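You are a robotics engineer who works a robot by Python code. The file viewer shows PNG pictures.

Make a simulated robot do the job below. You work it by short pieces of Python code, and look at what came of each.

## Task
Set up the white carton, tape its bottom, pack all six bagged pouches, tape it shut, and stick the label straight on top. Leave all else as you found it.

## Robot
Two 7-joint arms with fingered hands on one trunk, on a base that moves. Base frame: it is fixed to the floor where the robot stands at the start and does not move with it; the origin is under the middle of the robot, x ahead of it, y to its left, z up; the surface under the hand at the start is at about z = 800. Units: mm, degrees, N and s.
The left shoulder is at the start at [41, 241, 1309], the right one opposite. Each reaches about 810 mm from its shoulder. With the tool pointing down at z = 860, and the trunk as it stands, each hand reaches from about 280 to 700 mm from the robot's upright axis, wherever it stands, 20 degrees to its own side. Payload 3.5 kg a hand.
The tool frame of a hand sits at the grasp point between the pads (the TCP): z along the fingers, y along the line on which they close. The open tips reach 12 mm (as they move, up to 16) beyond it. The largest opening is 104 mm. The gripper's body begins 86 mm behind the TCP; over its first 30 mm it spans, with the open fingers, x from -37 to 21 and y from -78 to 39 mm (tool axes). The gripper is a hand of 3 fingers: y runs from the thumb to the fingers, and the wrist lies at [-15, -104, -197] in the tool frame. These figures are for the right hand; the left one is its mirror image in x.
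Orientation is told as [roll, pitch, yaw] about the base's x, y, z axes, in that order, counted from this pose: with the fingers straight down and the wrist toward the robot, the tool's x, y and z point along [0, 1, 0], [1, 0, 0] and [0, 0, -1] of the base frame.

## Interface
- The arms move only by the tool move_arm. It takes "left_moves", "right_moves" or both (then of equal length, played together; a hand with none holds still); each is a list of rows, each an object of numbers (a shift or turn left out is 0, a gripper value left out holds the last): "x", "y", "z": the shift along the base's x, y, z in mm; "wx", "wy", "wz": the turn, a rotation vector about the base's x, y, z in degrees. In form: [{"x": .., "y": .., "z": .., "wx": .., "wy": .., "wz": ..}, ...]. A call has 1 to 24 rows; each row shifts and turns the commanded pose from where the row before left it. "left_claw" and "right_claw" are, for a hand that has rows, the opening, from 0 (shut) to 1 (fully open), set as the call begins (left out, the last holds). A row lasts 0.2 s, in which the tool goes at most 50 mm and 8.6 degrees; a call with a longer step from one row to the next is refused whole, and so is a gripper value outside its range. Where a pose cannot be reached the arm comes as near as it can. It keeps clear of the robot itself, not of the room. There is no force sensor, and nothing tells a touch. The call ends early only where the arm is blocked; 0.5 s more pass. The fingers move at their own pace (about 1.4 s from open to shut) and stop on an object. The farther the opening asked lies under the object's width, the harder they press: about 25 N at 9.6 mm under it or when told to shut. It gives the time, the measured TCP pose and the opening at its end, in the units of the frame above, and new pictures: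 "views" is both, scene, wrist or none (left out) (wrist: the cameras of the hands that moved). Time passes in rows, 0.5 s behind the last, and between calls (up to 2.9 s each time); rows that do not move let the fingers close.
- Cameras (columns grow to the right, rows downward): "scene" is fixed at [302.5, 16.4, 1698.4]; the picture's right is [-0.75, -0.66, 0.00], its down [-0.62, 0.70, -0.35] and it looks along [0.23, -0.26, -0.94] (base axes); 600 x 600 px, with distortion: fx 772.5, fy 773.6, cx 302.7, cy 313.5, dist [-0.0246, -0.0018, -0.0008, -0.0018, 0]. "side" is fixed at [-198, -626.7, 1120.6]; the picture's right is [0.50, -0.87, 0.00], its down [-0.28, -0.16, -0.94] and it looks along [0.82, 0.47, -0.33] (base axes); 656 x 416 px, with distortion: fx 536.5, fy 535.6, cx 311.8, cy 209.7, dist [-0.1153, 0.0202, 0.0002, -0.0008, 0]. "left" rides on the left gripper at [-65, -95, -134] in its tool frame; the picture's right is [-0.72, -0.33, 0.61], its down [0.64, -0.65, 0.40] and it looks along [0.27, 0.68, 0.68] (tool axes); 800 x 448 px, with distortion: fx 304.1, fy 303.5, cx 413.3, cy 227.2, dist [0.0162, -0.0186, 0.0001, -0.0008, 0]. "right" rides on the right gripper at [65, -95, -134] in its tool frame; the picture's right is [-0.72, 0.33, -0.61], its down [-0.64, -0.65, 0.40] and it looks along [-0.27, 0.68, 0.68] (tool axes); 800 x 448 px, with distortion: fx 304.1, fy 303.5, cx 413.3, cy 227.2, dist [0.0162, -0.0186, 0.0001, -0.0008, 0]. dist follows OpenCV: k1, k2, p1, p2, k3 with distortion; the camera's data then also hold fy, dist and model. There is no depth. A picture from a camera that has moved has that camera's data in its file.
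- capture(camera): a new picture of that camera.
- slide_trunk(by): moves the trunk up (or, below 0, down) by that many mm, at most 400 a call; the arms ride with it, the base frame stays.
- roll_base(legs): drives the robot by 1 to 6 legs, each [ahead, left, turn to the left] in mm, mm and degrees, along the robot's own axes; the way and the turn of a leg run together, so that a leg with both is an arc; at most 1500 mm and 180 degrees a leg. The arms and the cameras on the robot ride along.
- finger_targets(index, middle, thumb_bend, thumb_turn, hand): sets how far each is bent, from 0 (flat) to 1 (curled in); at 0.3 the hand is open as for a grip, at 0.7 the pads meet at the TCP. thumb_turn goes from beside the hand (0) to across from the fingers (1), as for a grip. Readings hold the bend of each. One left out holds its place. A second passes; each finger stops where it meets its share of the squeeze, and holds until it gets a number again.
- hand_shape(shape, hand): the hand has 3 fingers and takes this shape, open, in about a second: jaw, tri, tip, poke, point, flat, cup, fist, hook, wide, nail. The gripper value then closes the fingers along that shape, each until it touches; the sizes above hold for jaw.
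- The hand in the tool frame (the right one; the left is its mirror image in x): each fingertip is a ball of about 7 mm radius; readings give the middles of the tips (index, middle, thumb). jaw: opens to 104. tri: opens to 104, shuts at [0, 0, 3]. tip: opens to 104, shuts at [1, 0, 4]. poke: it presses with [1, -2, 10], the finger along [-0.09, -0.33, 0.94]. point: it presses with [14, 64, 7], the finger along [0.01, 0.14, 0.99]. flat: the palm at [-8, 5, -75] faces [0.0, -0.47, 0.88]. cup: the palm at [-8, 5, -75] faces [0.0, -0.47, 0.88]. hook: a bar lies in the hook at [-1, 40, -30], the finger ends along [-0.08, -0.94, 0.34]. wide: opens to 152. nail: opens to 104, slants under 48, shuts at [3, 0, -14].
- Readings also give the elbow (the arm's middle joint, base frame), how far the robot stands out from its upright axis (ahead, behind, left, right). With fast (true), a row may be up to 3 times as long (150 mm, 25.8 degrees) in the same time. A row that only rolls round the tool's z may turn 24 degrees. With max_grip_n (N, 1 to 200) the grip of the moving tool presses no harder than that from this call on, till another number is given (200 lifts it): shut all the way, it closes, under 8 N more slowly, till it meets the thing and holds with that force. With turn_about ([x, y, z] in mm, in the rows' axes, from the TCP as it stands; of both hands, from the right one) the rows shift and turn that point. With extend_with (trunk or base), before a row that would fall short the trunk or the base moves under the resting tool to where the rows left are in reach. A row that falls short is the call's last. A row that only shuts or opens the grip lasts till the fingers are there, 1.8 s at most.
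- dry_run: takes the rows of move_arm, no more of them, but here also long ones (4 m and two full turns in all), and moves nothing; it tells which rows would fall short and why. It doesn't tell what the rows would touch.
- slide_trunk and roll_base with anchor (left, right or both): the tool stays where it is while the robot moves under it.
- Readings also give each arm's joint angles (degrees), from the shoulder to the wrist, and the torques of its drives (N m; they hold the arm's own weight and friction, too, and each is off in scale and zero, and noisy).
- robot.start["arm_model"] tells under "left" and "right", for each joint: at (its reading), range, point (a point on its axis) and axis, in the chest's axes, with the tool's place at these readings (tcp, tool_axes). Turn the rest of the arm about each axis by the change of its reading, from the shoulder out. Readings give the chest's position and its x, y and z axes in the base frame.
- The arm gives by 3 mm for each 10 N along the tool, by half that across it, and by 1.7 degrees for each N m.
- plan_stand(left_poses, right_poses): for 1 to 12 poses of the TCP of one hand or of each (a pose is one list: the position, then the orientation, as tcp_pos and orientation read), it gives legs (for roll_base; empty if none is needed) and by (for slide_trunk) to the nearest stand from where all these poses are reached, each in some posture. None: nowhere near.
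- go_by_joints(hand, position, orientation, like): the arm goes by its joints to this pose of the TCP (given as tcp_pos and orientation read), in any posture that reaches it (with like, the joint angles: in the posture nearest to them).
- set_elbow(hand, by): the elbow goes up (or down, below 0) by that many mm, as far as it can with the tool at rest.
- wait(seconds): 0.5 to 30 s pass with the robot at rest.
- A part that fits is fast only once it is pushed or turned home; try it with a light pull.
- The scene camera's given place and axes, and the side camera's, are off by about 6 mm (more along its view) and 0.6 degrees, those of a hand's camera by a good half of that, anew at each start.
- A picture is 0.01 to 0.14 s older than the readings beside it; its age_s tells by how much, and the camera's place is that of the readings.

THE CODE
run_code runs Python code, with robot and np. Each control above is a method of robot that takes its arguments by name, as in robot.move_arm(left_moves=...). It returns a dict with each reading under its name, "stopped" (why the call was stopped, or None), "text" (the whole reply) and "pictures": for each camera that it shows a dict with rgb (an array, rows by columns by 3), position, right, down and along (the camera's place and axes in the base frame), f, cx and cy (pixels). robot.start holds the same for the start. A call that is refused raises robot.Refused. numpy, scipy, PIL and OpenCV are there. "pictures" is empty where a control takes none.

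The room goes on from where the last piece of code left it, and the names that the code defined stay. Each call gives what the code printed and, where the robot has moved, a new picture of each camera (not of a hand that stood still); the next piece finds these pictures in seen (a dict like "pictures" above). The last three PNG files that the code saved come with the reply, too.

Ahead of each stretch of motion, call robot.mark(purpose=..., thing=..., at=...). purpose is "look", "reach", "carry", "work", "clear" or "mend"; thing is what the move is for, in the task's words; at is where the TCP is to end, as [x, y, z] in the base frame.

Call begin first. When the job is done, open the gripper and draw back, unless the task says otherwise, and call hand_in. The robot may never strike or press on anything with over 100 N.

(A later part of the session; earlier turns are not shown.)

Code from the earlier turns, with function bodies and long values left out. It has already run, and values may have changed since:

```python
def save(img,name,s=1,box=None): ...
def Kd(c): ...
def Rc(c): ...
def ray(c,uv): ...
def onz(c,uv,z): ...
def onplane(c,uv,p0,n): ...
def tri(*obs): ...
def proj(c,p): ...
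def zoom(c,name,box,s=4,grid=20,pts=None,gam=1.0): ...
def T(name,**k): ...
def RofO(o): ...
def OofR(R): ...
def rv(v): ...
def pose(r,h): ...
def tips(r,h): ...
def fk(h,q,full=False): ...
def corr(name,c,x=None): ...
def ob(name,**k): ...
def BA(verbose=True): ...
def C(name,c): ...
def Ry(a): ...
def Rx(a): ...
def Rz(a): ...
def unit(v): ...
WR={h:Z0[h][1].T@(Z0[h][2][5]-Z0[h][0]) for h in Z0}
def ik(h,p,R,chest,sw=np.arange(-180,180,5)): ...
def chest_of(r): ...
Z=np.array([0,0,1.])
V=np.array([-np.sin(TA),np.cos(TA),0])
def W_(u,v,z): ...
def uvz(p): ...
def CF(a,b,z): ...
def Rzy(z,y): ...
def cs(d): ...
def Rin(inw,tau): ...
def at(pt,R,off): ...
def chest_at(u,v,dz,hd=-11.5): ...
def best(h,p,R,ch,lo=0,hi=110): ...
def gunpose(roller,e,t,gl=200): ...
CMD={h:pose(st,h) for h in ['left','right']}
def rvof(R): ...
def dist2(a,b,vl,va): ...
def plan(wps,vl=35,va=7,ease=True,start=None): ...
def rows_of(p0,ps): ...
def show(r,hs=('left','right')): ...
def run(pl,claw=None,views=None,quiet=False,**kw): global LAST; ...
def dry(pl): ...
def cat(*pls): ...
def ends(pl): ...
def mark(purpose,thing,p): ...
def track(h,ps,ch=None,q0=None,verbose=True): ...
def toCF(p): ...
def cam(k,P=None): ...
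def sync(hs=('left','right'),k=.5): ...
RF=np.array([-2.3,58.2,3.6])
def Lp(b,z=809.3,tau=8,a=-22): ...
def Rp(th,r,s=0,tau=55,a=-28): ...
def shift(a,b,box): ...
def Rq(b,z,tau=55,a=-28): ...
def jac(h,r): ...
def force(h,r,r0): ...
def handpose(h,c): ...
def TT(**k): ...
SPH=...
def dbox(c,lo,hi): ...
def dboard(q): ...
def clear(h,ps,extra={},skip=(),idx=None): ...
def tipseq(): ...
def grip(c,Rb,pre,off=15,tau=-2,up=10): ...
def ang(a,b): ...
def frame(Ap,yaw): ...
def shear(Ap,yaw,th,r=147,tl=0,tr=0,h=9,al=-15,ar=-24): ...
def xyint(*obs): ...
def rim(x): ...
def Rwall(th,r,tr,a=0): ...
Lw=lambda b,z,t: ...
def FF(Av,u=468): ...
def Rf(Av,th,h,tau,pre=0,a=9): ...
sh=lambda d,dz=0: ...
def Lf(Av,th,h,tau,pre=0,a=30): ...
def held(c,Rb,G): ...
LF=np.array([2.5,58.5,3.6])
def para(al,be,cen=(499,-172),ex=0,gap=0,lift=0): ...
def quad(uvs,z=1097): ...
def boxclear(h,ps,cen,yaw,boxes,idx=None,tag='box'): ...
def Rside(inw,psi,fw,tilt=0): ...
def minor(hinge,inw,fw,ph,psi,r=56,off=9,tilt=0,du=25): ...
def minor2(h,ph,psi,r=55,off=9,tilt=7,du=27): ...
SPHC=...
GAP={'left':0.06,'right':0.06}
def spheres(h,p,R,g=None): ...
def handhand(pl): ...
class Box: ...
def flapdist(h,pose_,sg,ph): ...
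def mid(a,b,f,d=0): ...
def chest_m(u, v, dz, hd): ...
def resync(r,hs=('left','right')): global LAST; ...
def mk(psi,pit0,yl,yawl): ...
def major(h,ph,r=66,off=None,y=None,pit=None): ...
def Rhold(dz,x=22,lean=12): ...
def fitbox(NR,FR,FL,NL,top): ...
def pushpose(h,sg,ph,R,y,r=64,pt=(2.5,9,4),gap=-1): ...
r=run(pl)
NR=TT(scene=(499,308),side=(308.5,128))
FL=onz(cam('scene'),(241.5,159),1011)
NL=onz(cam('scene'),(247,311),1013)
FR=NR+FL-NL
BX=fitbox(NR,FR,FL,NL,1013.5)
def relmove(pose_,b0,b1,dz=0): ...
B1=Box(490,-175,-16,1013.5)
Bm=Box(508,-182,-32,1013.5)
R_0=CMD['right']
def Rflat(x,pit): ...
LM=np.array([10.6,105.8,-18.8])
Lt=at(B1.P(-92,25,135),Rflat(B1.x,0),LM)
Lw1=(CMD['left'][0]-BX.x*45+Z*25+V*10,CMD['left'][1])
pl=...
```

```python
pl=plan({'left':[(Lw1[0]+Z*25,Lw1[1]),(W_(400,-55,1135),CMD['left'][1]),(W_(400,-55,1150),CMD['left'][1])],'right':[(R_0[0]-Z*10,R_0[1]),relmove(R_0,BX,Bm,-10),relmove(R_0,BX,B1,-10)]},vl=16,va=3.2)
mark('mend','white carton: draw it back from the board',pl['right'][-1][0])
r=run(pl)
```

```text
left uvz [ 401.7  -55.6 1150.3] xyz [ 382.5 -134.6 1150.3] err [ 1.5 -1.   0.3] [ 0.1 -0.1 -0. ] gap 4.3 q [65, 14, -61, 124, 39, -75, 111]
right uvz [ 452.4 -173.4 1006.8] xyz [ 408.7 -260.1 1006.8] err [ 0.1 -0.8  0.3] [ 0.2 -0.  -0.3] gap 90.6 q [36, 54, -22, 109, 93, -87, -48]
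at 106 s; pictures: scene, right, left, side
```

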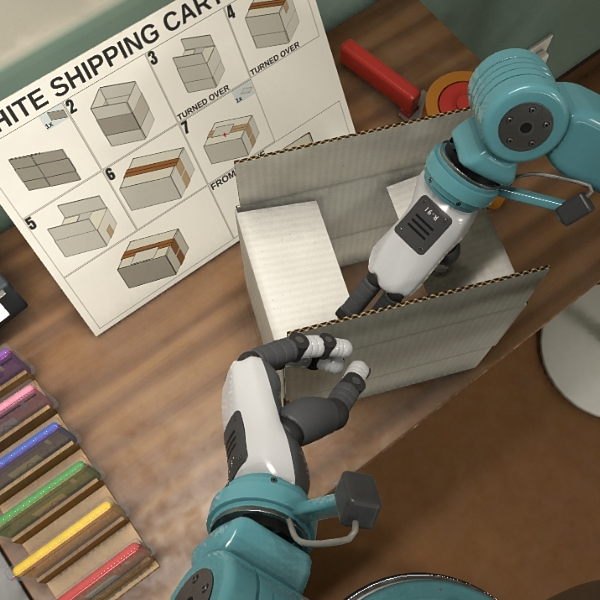

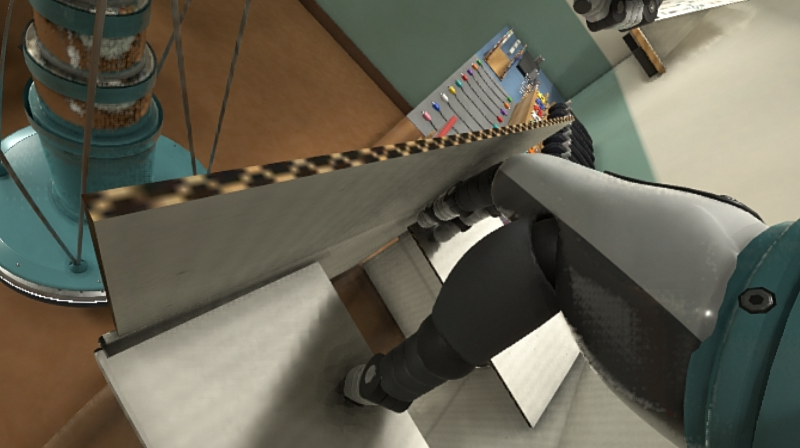

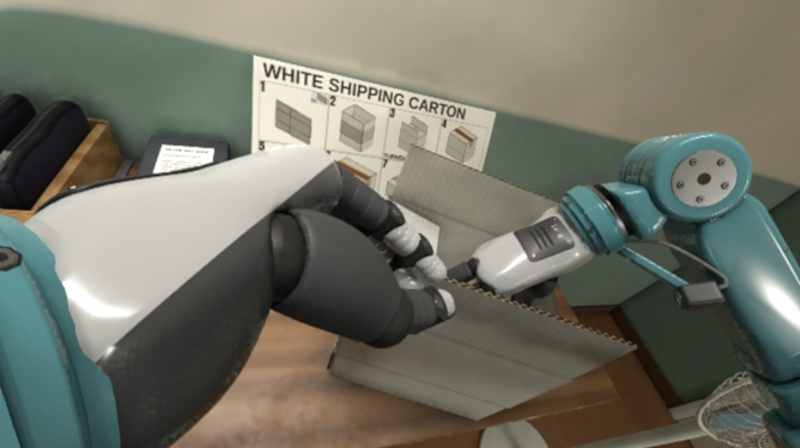

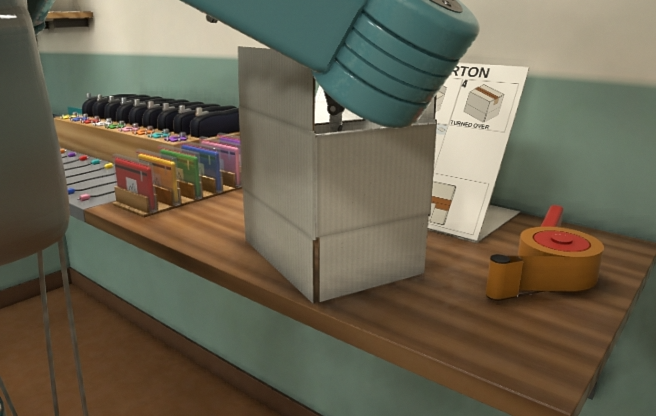

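```python
P17=dict(seen)
NR=TT(scene=(523,307),side=(314,133));FL=onz(cam('scene'),(235,208),1011);FR=onz(cam('side'),(436,123.5),1011)
tNR=TT(scene=(549,266),left=(636,346));tNL=TT(scene=(288,332),side=(238,47));tFL=TT(scene=(235,159),left=(410,145))
b1=onz(cam('side'),(315,303),801);b2=onz(cam('side'),(245,245),801);b3=onz(cam('side'),(425,273),804)
print(uvz(np.array([FL,FR,b1,b2,b3])))
zoom(cam('scene'),'a.png',(220,90,570,420),4,grid=20,pts=np.array([NR,FR,FL,tNR,tNL,tFL]))
zoom(cam('side'),'b.png',(220,30,460,320),4.5,grid=20,gam=.85)
```

```text
[ 314.1 -331.4 1009.5] cf [-137.5 -297.8 1009.5] uvz [ 373.8 -262.1 1009.5] [2.2 2.2]
[ 316.7 -332.  1096.5] cf [-134.8 -298.2 1096.5] uvz [ 376.5 -262.2 1096.5] [0.2 0.2]
[ 444.2 -136.3 1097.3] cf [ -22.8  -93.3 1097.3] uvz [ 462.4  -45.  1097.3] [0.6 0.6]
[ 593.9 -229.  1091.3] cf [ 133.7 -174.2 1091.3] uvz [ 627.6 -106.  1091.3] [1.1 1.1]
[[ 625.   -98.2 1011. ]
 [ 515.8 -337.6 1011. ]
 [ 372.7 -266.3  801. ]
 [ 441.9  -63.1  801. ]
 [ 528.6 -329.6  804. ]]
at 106 s; pictures: a.png, b.png
```

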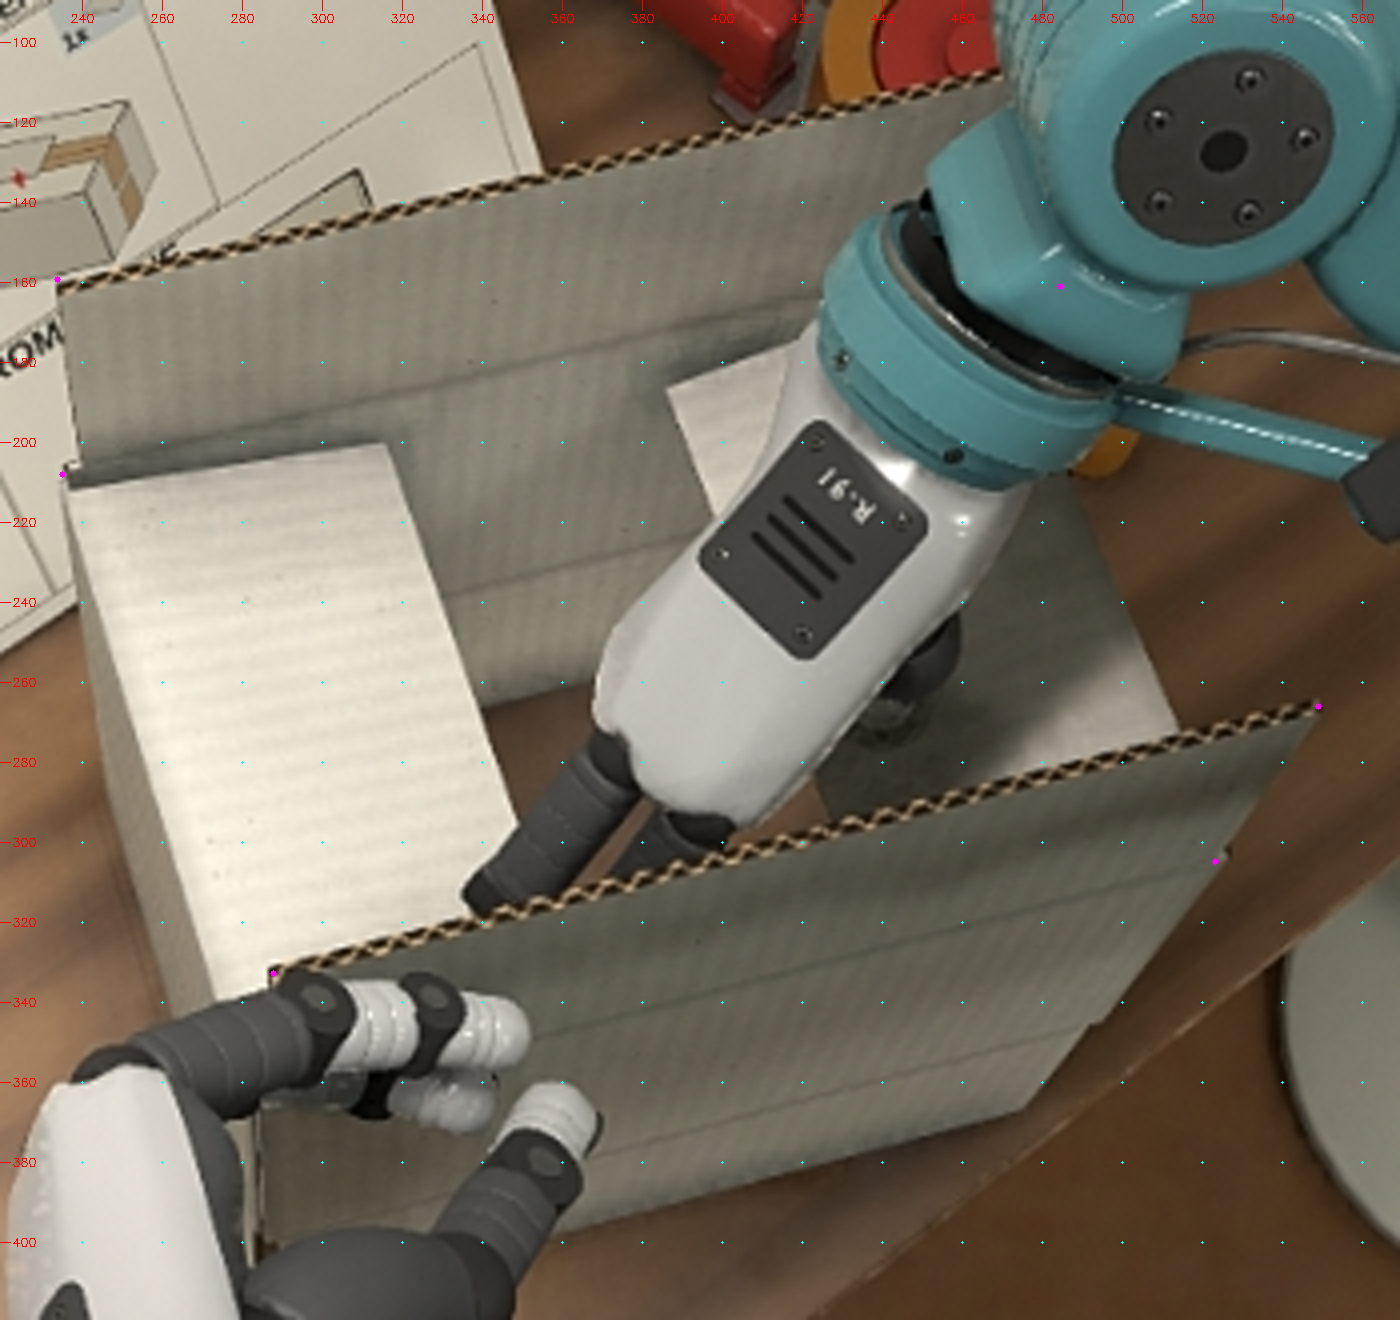

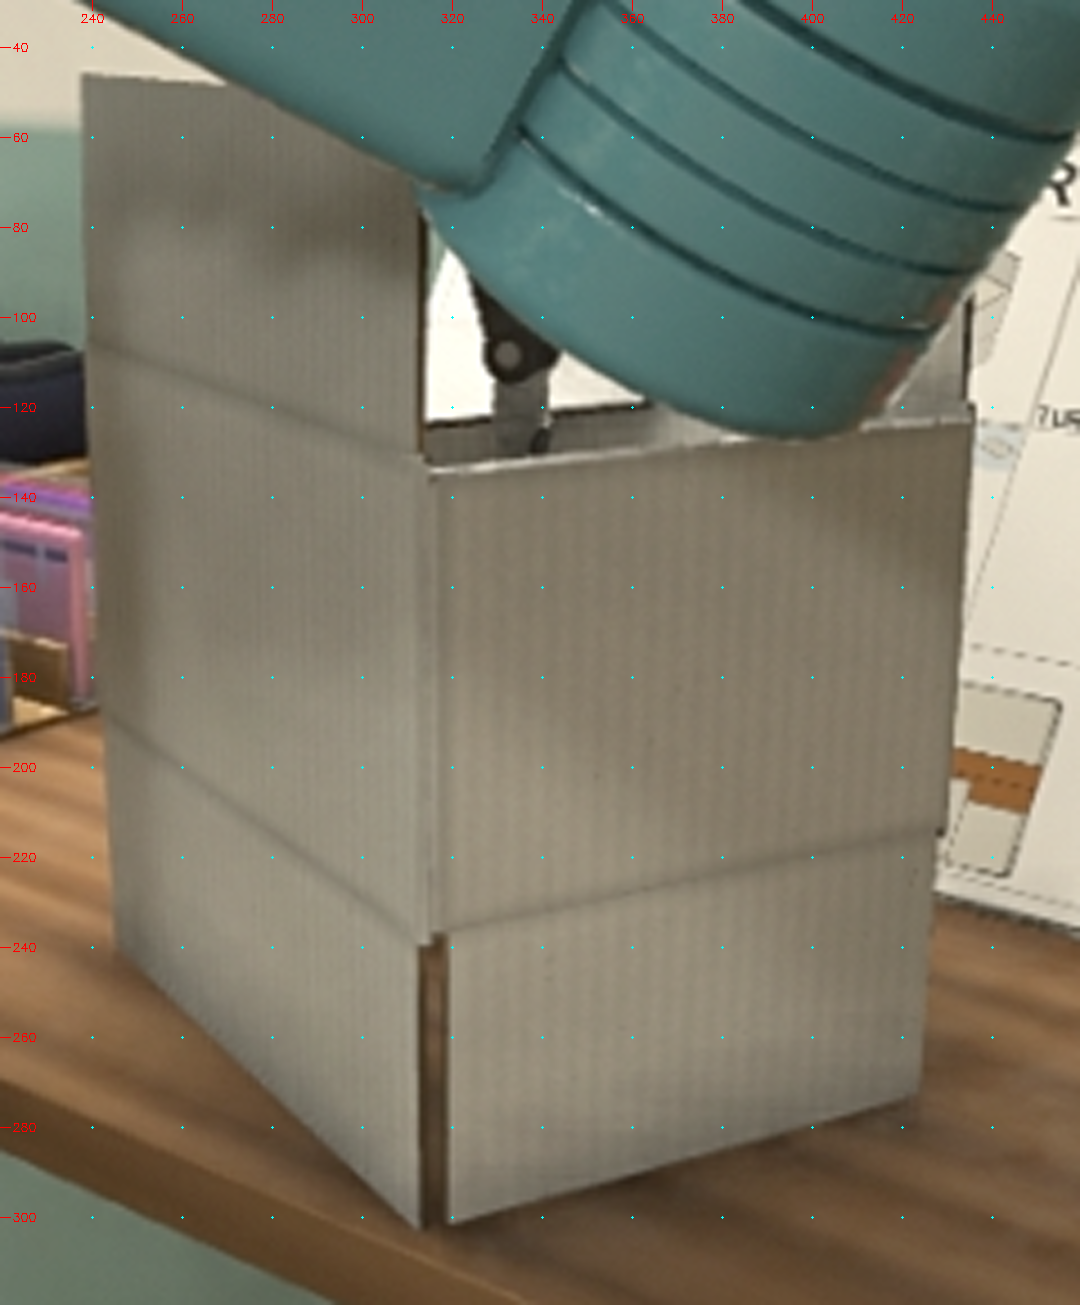

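```python
BX=Box(499,-181,-33.1,1013.5)
print(BX.loc(np.array([NR,FL,tNR,tNL,tFL])),BX.loc(tips(r,'right')))
SPHF=[((10.7,94,-21.5),8),((-10.6,105.8,-18.8),8),((40,56.5,-47),10),((10.7,76,-31),9),((-10.6,88,-28),9),((10.7,54,-43),10.5),((-10.6,66,-40),10.5),((10.7,36,-56),10.5),((-10.6,46,-54),10.5),
     ((-3,22,-88),20),((-5,-5,-105),26),((-10,-35,-122),32),((36,25,-63),12),((26,-8,-80),14),((8,-38,-92),17),((-15,-62,-142),44),((-15,-104,-197),58),((65,-95,-134),25),((35,-85,-145),14)]
def spheres(h,p,R,g=None):
    g=GAP[h] if g is None else g
    c=np.array([s[0] for s in SPHF],float) if g=='flat' else g*np.array([s[0] for s in SPH],float)+(1-g)*np.array([s[0] for s in SPHC],float)
    if h=='left': c[:,0]*=-1
    return p+c@R.T,np.array([s[1] for s in (SPHF if g=='flat' else SPH)],float)
GAP['left']='flat'
FD=np.array([0,.88,.47])
fd=rv([0,0,-26])@BX.x
def Ledge(ph,pre=3,y=32,pit=0,back=30):
    c,s=cs(ph);return at(BX.P(-84+84.5*s,y,-1.5+85*c+8.7-pre),Rflat(fd,pit),LM-FD*back)
Lh=Ledge(0,-35)
print('shape change clearance',flapdist('left',CMD['left'],-1,0),Lh[0]+Lh[1]@WR['left'])
Rr_=CMD['right']
p1=plan({'left':[mid(CMD['left'],Lh,.55,Z*22),Lh,Ledge(0,-10)],'right':[(Rr_[0]+Z*30+BX.x*12,Rr_[1]),Rhold(28,27,0),Rhold(-3,27,0)]},vl=20,va=7)
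p2=plan({'left':[Ledge(0,0),Ledge(2,2.5),Ledge(12,3),Ledge(27,3,pit=1),Ledge(42,3,pit=2)],'right':[Rhold(-3,27,0)]*5},vl=7,va=4,start=ends(p1))
pl=cat(p1,p2);handhand(pl);print([flapdist('left',p,-1,0)[0] for p in p1['left']],[flapdist('left',Ledge(ph,3),-1,ph) for ph in (0,12,27,42)])
d=dry(pl)
```

```text
[[ -86.5 -121.5   -4. ]
 [  86.7  123.3   -2.5]
 [ -84.  -120.5   83. ]
 [ -84.1  113.    83.8]
 [  92.   117.1   77.8]] [[-77.9  39.2  -9.4]
 [-62.   47.9  -9.5]
 [-22.8 -60.6  -8.8]]
shape change clearance (46, 4) [ 280.8    3.6 1199.6]
hand-hand [106, 100, 92, 83, 73, 63, 53, 44, 38, 41, 51, 59, 59, 58, 58, 59, 54, 48, 42, 35, 29, 23, 18, 14, 11, 10]
[49, 54, 59, 63, 68, 70, 71, 68, 63, 54, 44, 31, 16, 9] [(-1, 0), (-1, 0), (-1, 0), (-1, 3)]
every row is in reach
left fingertips at the last pose, as now bent (base frame): [[410.0, -204.0, 1018.0], [425.0, -195.0, 1018.0], [406.0, -186.0, 1010.0]]
right fingertips at the last pose, as now bent (base frame): [[500.0, -244.0, 1009.0], [517.0, -249.0, 1009.0], [446.0, -338.0, 1011.0]]
at 108 s; pictures: scene, side
```

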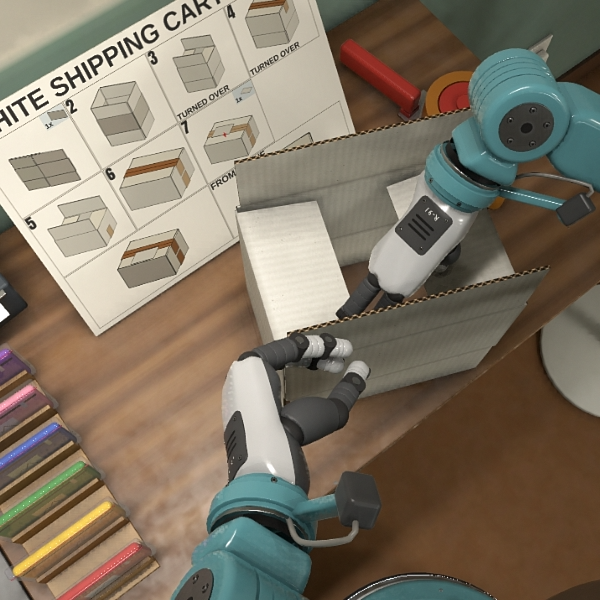

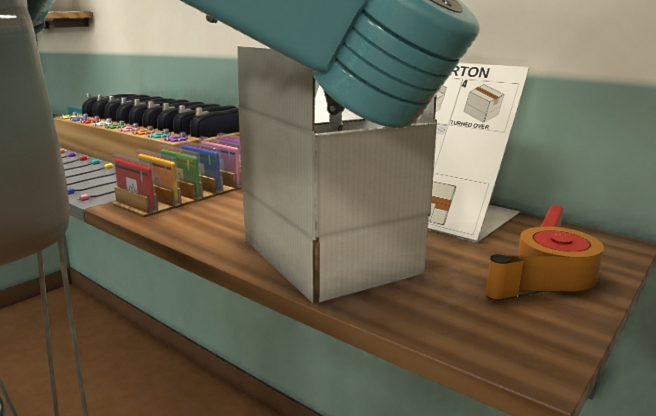

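```python
mark('reach','white carton: near long bottom flap',p1['left'][-1][0])
r=robot.hand_shape(shape='flat',hand='left');LAST=r
r=run(p1);print(BX.loc(tips(r,'left')),BX.loc(tips(r,'right')),r['left_fingertips'])
```

```text
left uvz [ 390.8  -88.8 1050.8] xyz [ 365.3 -164.9 1050.8] err [ 2.5 -2.2  1.4] [-0.2 -0.1 -0.1] gap 96.1 q [76, 12, -91, 120, 17, -55, 64]
right uvz [ 524.1 -190.8 1014.5] xyz [ 475.5 -291.5 1014.5] err [-0.   0.1  1. ] [ 0.4  0.2 -0.2] gap 98.2 q [40, 53, -22, 102, 82, -80, -30]
[[ -75.     2.8  104.3]
 [ -54.2   19.2  105.1]
 [-128.    -2.7  105.1]] [[ 21.3  55.   -2.9]
 [ 38.7  58.9  -3.7]
 [ 26.6 -59.1  -1. ]] [[-12.5, 95.5, -24.8], [11.3, 106.0, -20.1], [-40.8, 56.1, -46.9]]
at 113 s; pictures: scene, right, left, side
```

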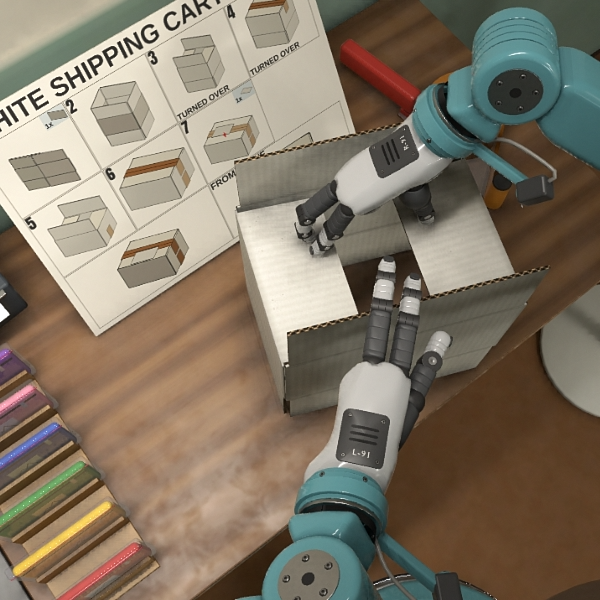

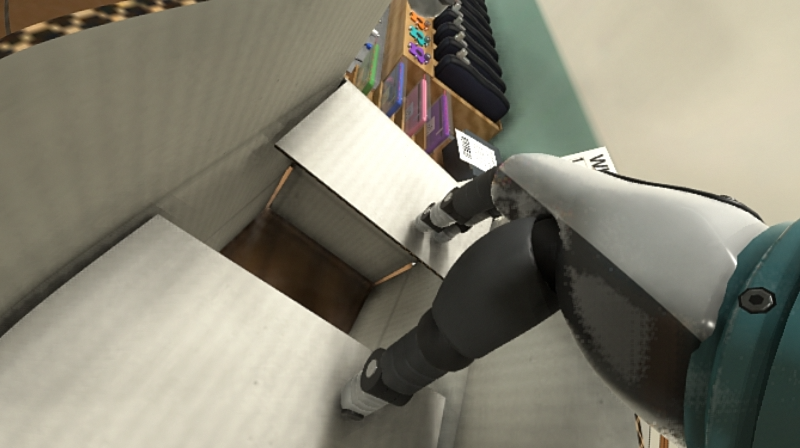

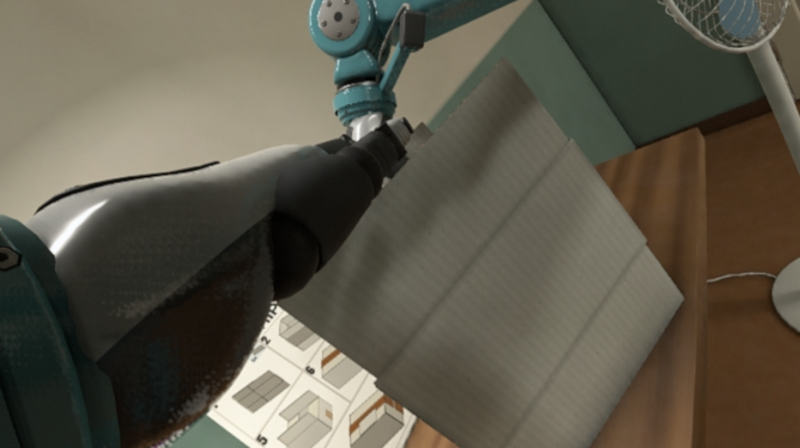

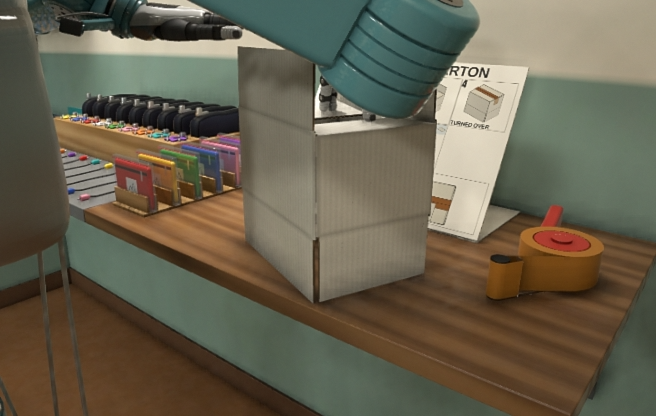

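```python
sync(['left'],.8)
p2=plan({'left':[Ledge(0,1),Ledge(2,3.5),Ledge(12,4),Ledge(27,4,pit=1),Ledge(42,4,pit=2)]},vl=7,va=4)
mark('work','white carton: fold the near long bottom flap',p2['left'][-1][0])
r=run(p2);print(BX.loc(tips(r,'left')),BX.loc(tips(r,'right')))
```

```text
left uvz [ 436.3 -107.  1023.1] xyz [ 406.2 -191.8 1023.1] err [-2.8 -0.2  7.6] [-1.1 -0.3 -0.2] gap 0.0 q [76, 8, -93, 105, 19, -45, 61]
[[-23.    2.9  80. ]
 [ -4.   18.5  75.7]
 [-78.7  -4.   78.4]] [[ 21.7  53.9  -3. ]
 [ 39.1  57.8  -3.8]
 [ 26.1 -56.6  -0.8]]
at 116 s; pictures: scene, right, left, side
```

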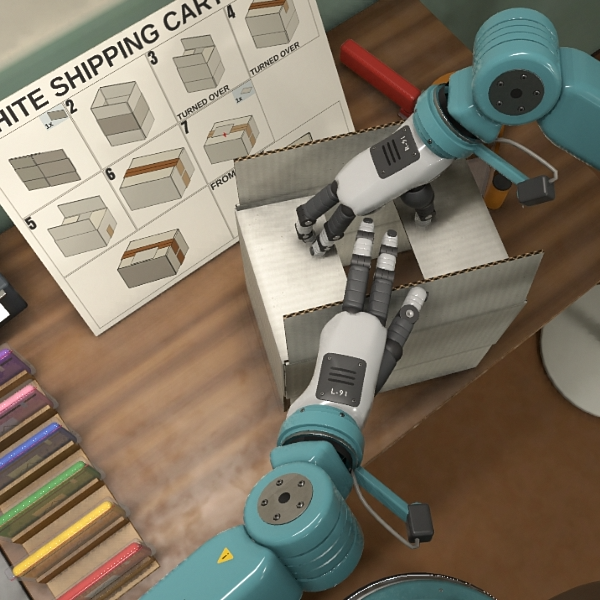

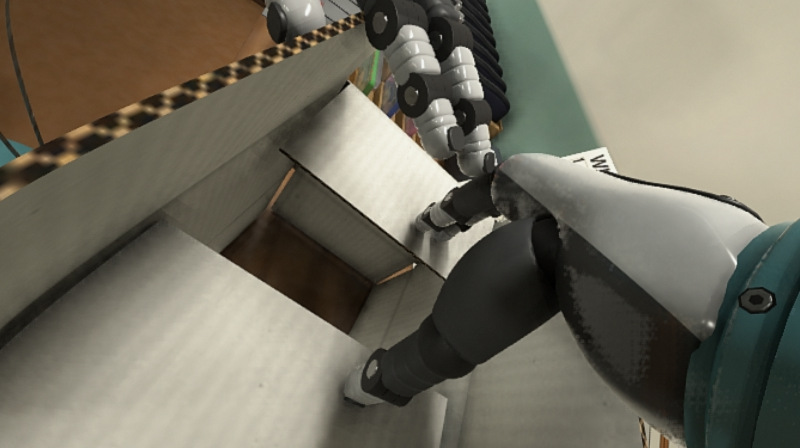

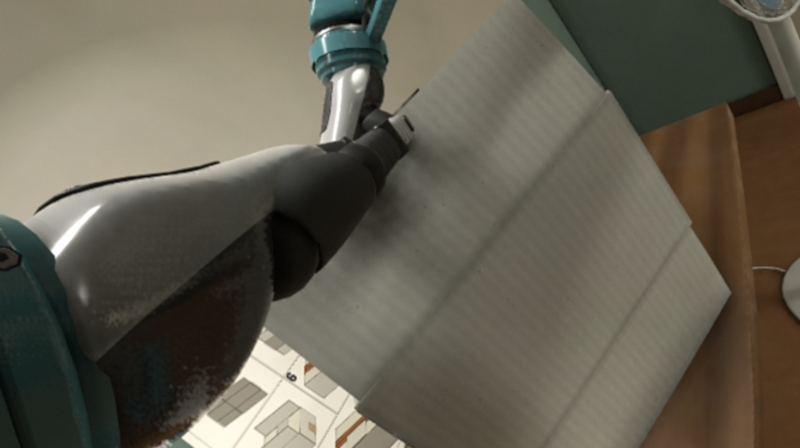

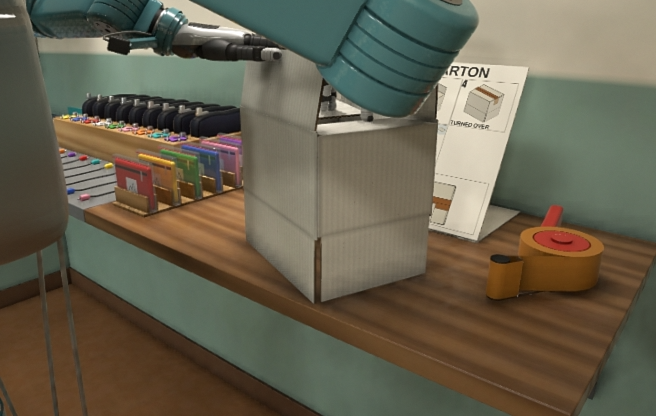

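```python
P18={c:robot.capture(camera=c)['pictures'][c] for c in ['scene','side','left','right']}
from PIL import Image
for c in ['scene','side']:
    Image.fromarray(P18[c]['rgb']).resize((P18[c]['rgb'].shape[1]*2,P18[c]['rgb'].shape[0]*2),Image.LANCZOS).save(c+'.png')
Image.fromarray(np.vstack([P18['left']['rgb'],P18['right']['rgb']])).save('w.png')
show(LAST)
import inspect
```

```text
left uvz [ 436.3 -107.  1023.1] xyz [ 406.2 -191.8 1023.1] err [-2.8 -0.2  7.6] [-1.1 -0.3 -0.2] gap 0.0 q [76, 8, -93, 105, 19, -45, 61]
right uvz [ 524.1 -192.1 1014.7] xyz [ 475.3 -292.7 1014.7] err [-0.2 -1.1  1.2] [ 0.1  0.3 -0.1] gap 94.8 q [40, 53, -22, 102, 82, -80, -30]
at 118 s; pictures: scene.png, side.png, w.png
```

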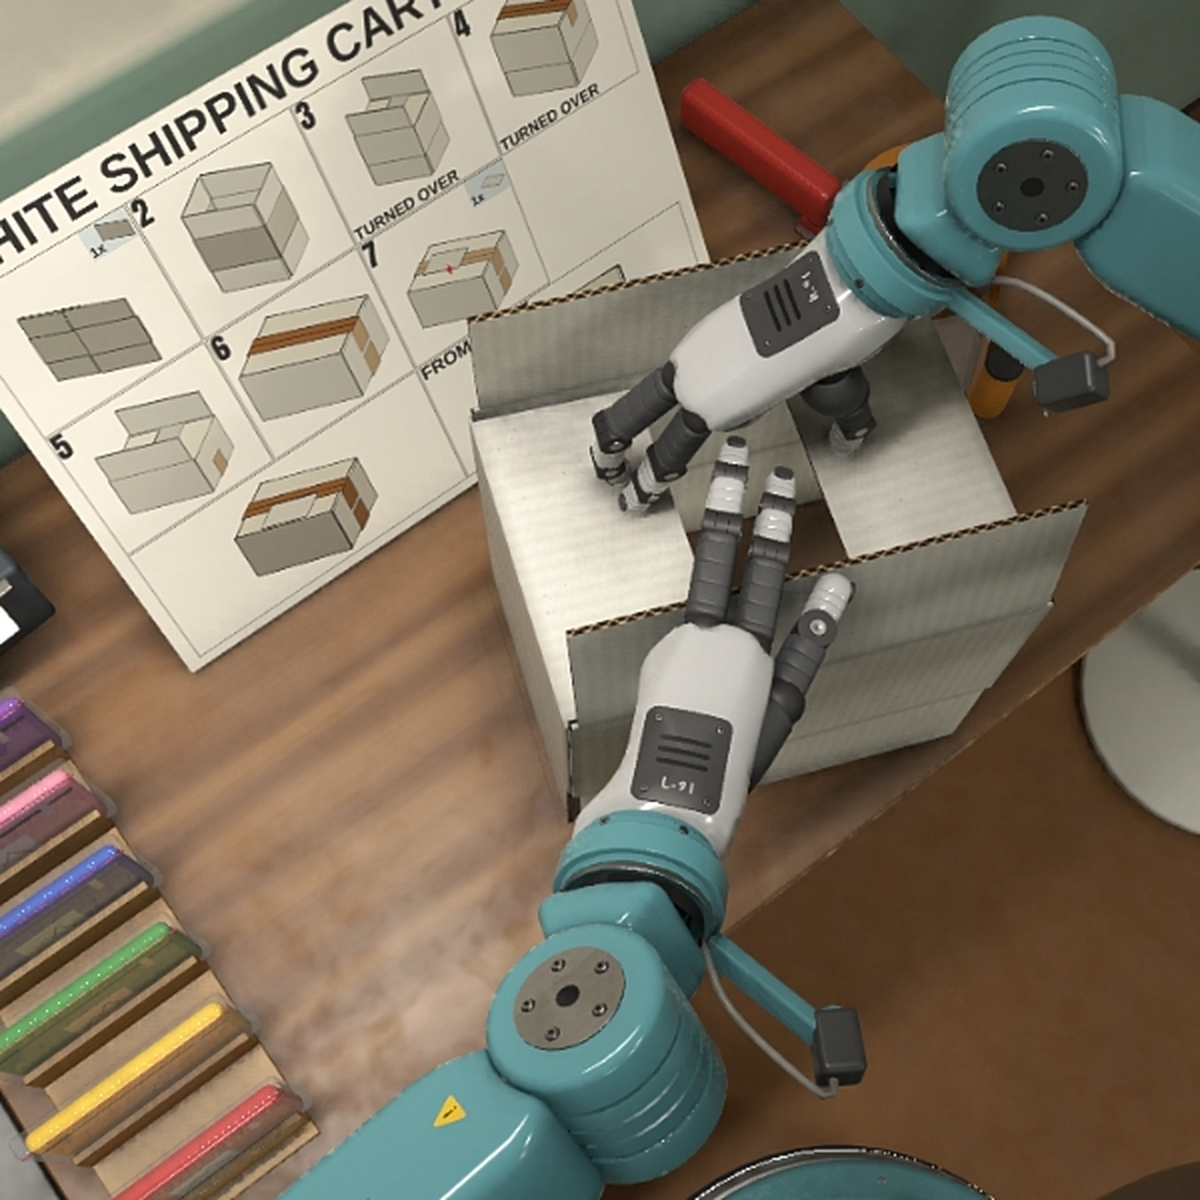

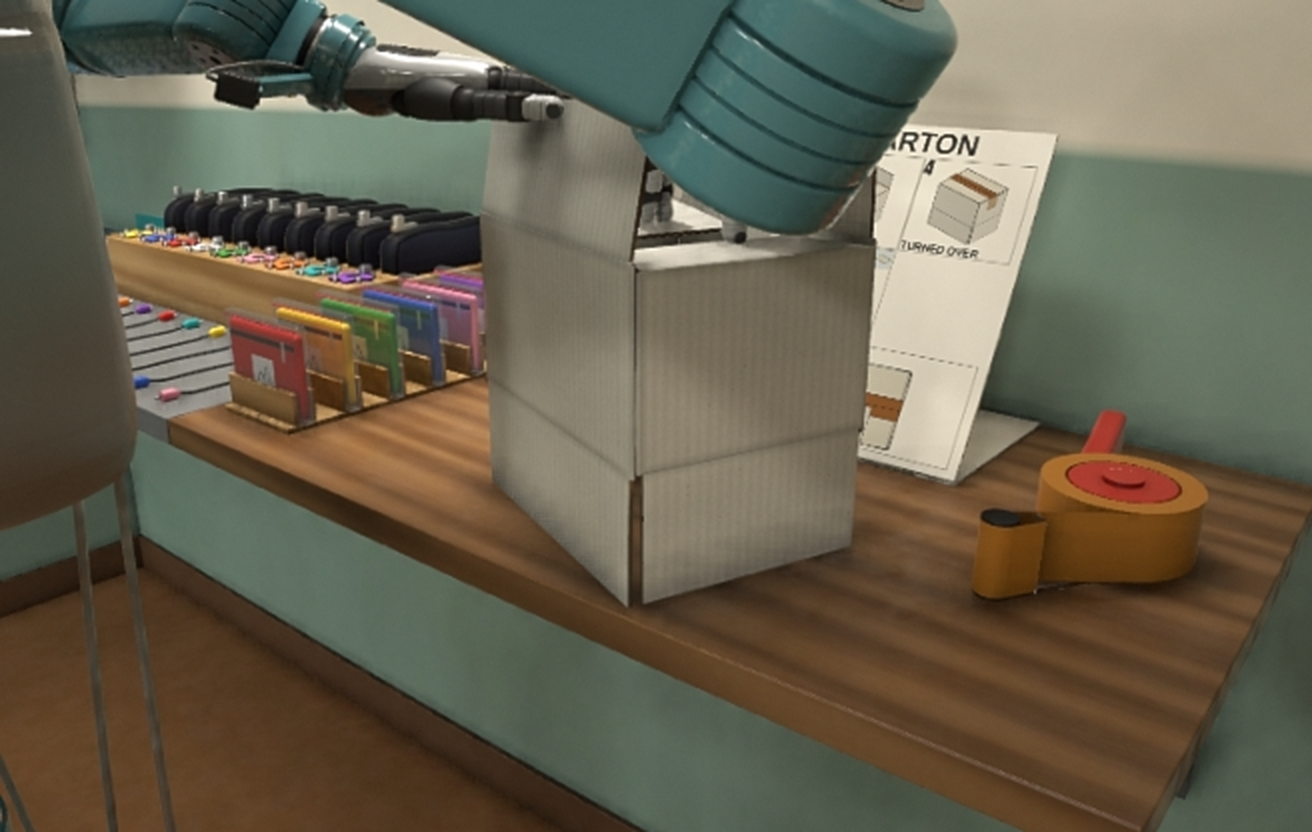

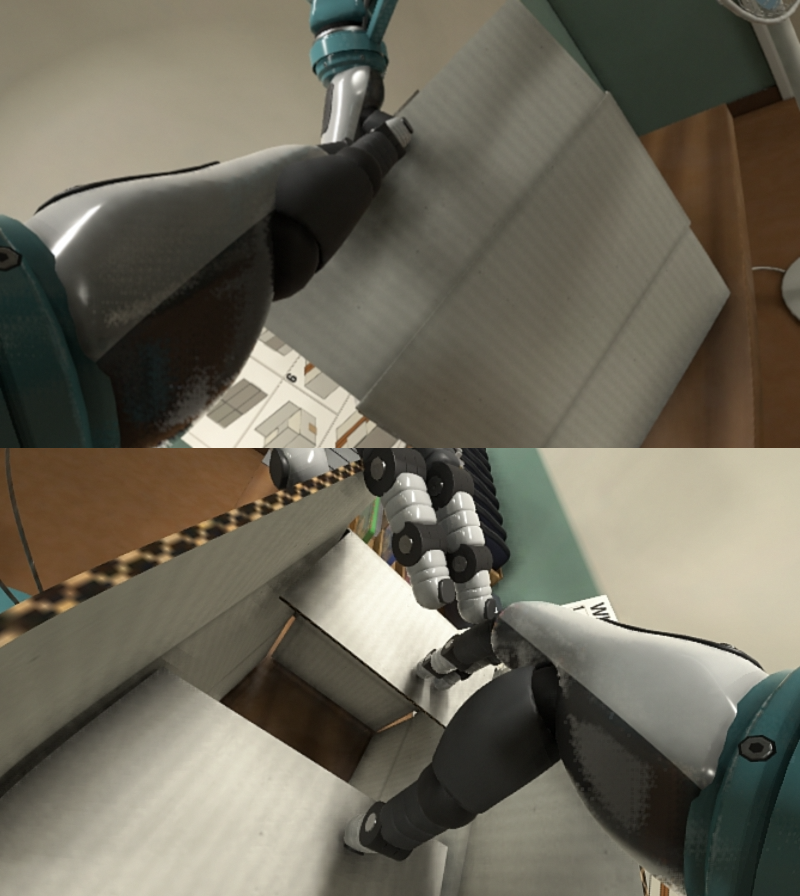

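```python
cR=cam('right',P18);cS=cam('scene',P18);cD=cam('side',P18);cL=cam('left',P18)
pts=[BX.P(-84,y,-1.5) for y in np.linspace(-118,118,13)]+[BX.P(84,y,-1.5) for y in np.linspace(-118,118,13)]
zoom(cR,'a.png',(0,0,520,448),2.5,40,pts,0.8)
zoom(cD,'b.png',(230,30,460,160),6,20,pts,0.8)
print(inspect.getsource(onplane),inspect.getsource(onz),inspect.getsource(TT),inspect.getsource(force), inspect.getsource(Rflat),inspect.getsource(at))
print(BX.x,BX.y,fd,LM,FD,RF,LF,WR)
print(tips(LAST,'left'),tips(LAST,'right'))
print([BX.loc(t).round(1) for t in tips(LAST,'left')],[BX.loc(t).round(1) for t in tips(LAST,'right')])
print(LAST['text'])
```

```text
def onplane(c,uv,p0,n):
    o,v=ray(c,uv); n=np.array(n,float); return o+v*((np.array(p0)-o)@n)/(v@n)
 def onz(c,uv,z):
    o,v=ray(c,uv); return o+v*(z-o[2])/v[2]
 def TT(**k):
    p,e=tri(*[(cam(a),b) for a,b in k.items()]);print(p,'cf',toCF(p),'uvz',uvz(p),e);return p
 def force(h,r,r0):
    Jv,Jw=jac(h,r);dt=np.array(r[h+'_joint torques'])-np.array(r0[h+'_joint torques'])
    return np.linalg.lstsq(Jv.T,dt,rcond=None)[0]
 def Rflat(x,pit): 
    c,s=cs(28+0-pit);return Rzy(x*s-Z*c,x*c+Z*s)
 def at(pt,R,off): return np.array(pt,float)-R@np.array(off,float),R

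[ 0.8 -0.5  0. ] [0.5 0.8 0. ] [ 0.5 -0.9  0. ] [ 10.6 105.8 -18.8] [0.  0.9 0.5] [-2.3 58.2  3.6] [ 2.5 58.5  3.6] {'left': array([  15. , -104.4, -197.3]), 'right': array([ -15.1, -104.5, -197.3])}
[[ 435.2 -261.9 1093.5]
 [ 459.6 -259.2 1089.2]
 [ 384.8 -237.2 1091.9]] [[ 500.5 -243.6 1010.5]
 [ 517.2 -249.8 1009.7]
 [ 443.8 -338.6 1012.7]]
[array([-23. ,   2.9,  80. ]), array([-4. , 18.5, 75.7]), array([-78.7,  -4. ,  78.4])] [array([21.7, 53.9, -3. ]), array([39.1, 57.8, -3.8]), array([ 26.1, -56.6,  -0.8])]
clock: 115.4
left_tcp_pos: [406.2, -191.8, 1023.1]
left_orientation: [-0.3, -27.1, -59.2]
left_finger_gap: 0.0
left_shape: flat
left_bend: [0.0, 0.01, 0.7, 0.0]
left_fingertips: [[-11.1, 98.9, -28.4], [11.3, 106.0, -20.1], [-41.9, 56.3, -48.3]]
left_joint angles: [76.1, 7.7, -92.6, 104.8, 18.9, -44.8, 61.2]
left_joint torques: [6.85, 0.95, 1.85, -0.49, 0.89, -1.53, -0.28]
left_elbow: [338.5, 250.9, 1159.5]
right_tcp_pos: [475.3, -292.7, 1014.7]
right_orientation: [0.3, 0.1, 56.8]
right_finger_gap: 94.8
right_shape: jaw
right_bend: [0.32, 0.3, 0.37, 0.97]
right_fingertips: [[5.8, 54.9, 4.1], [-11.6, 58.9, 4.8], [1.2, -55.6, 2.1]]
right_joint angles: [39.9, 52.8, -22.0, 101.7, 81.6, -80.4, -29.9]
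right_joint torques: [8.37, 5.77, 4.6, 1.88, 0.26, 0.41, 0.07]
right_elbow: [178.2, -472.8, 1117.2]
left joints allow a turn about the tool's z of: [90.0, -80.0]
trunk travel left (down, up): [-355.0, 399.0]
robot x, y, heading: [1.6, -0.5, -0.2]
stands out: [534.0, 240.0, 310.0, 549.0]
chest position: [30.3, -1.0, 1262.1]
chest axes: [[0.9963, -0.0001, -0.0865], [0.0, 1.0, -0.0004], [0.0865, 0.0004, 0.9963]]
at 118 s; pictures: a.png, b.png
```

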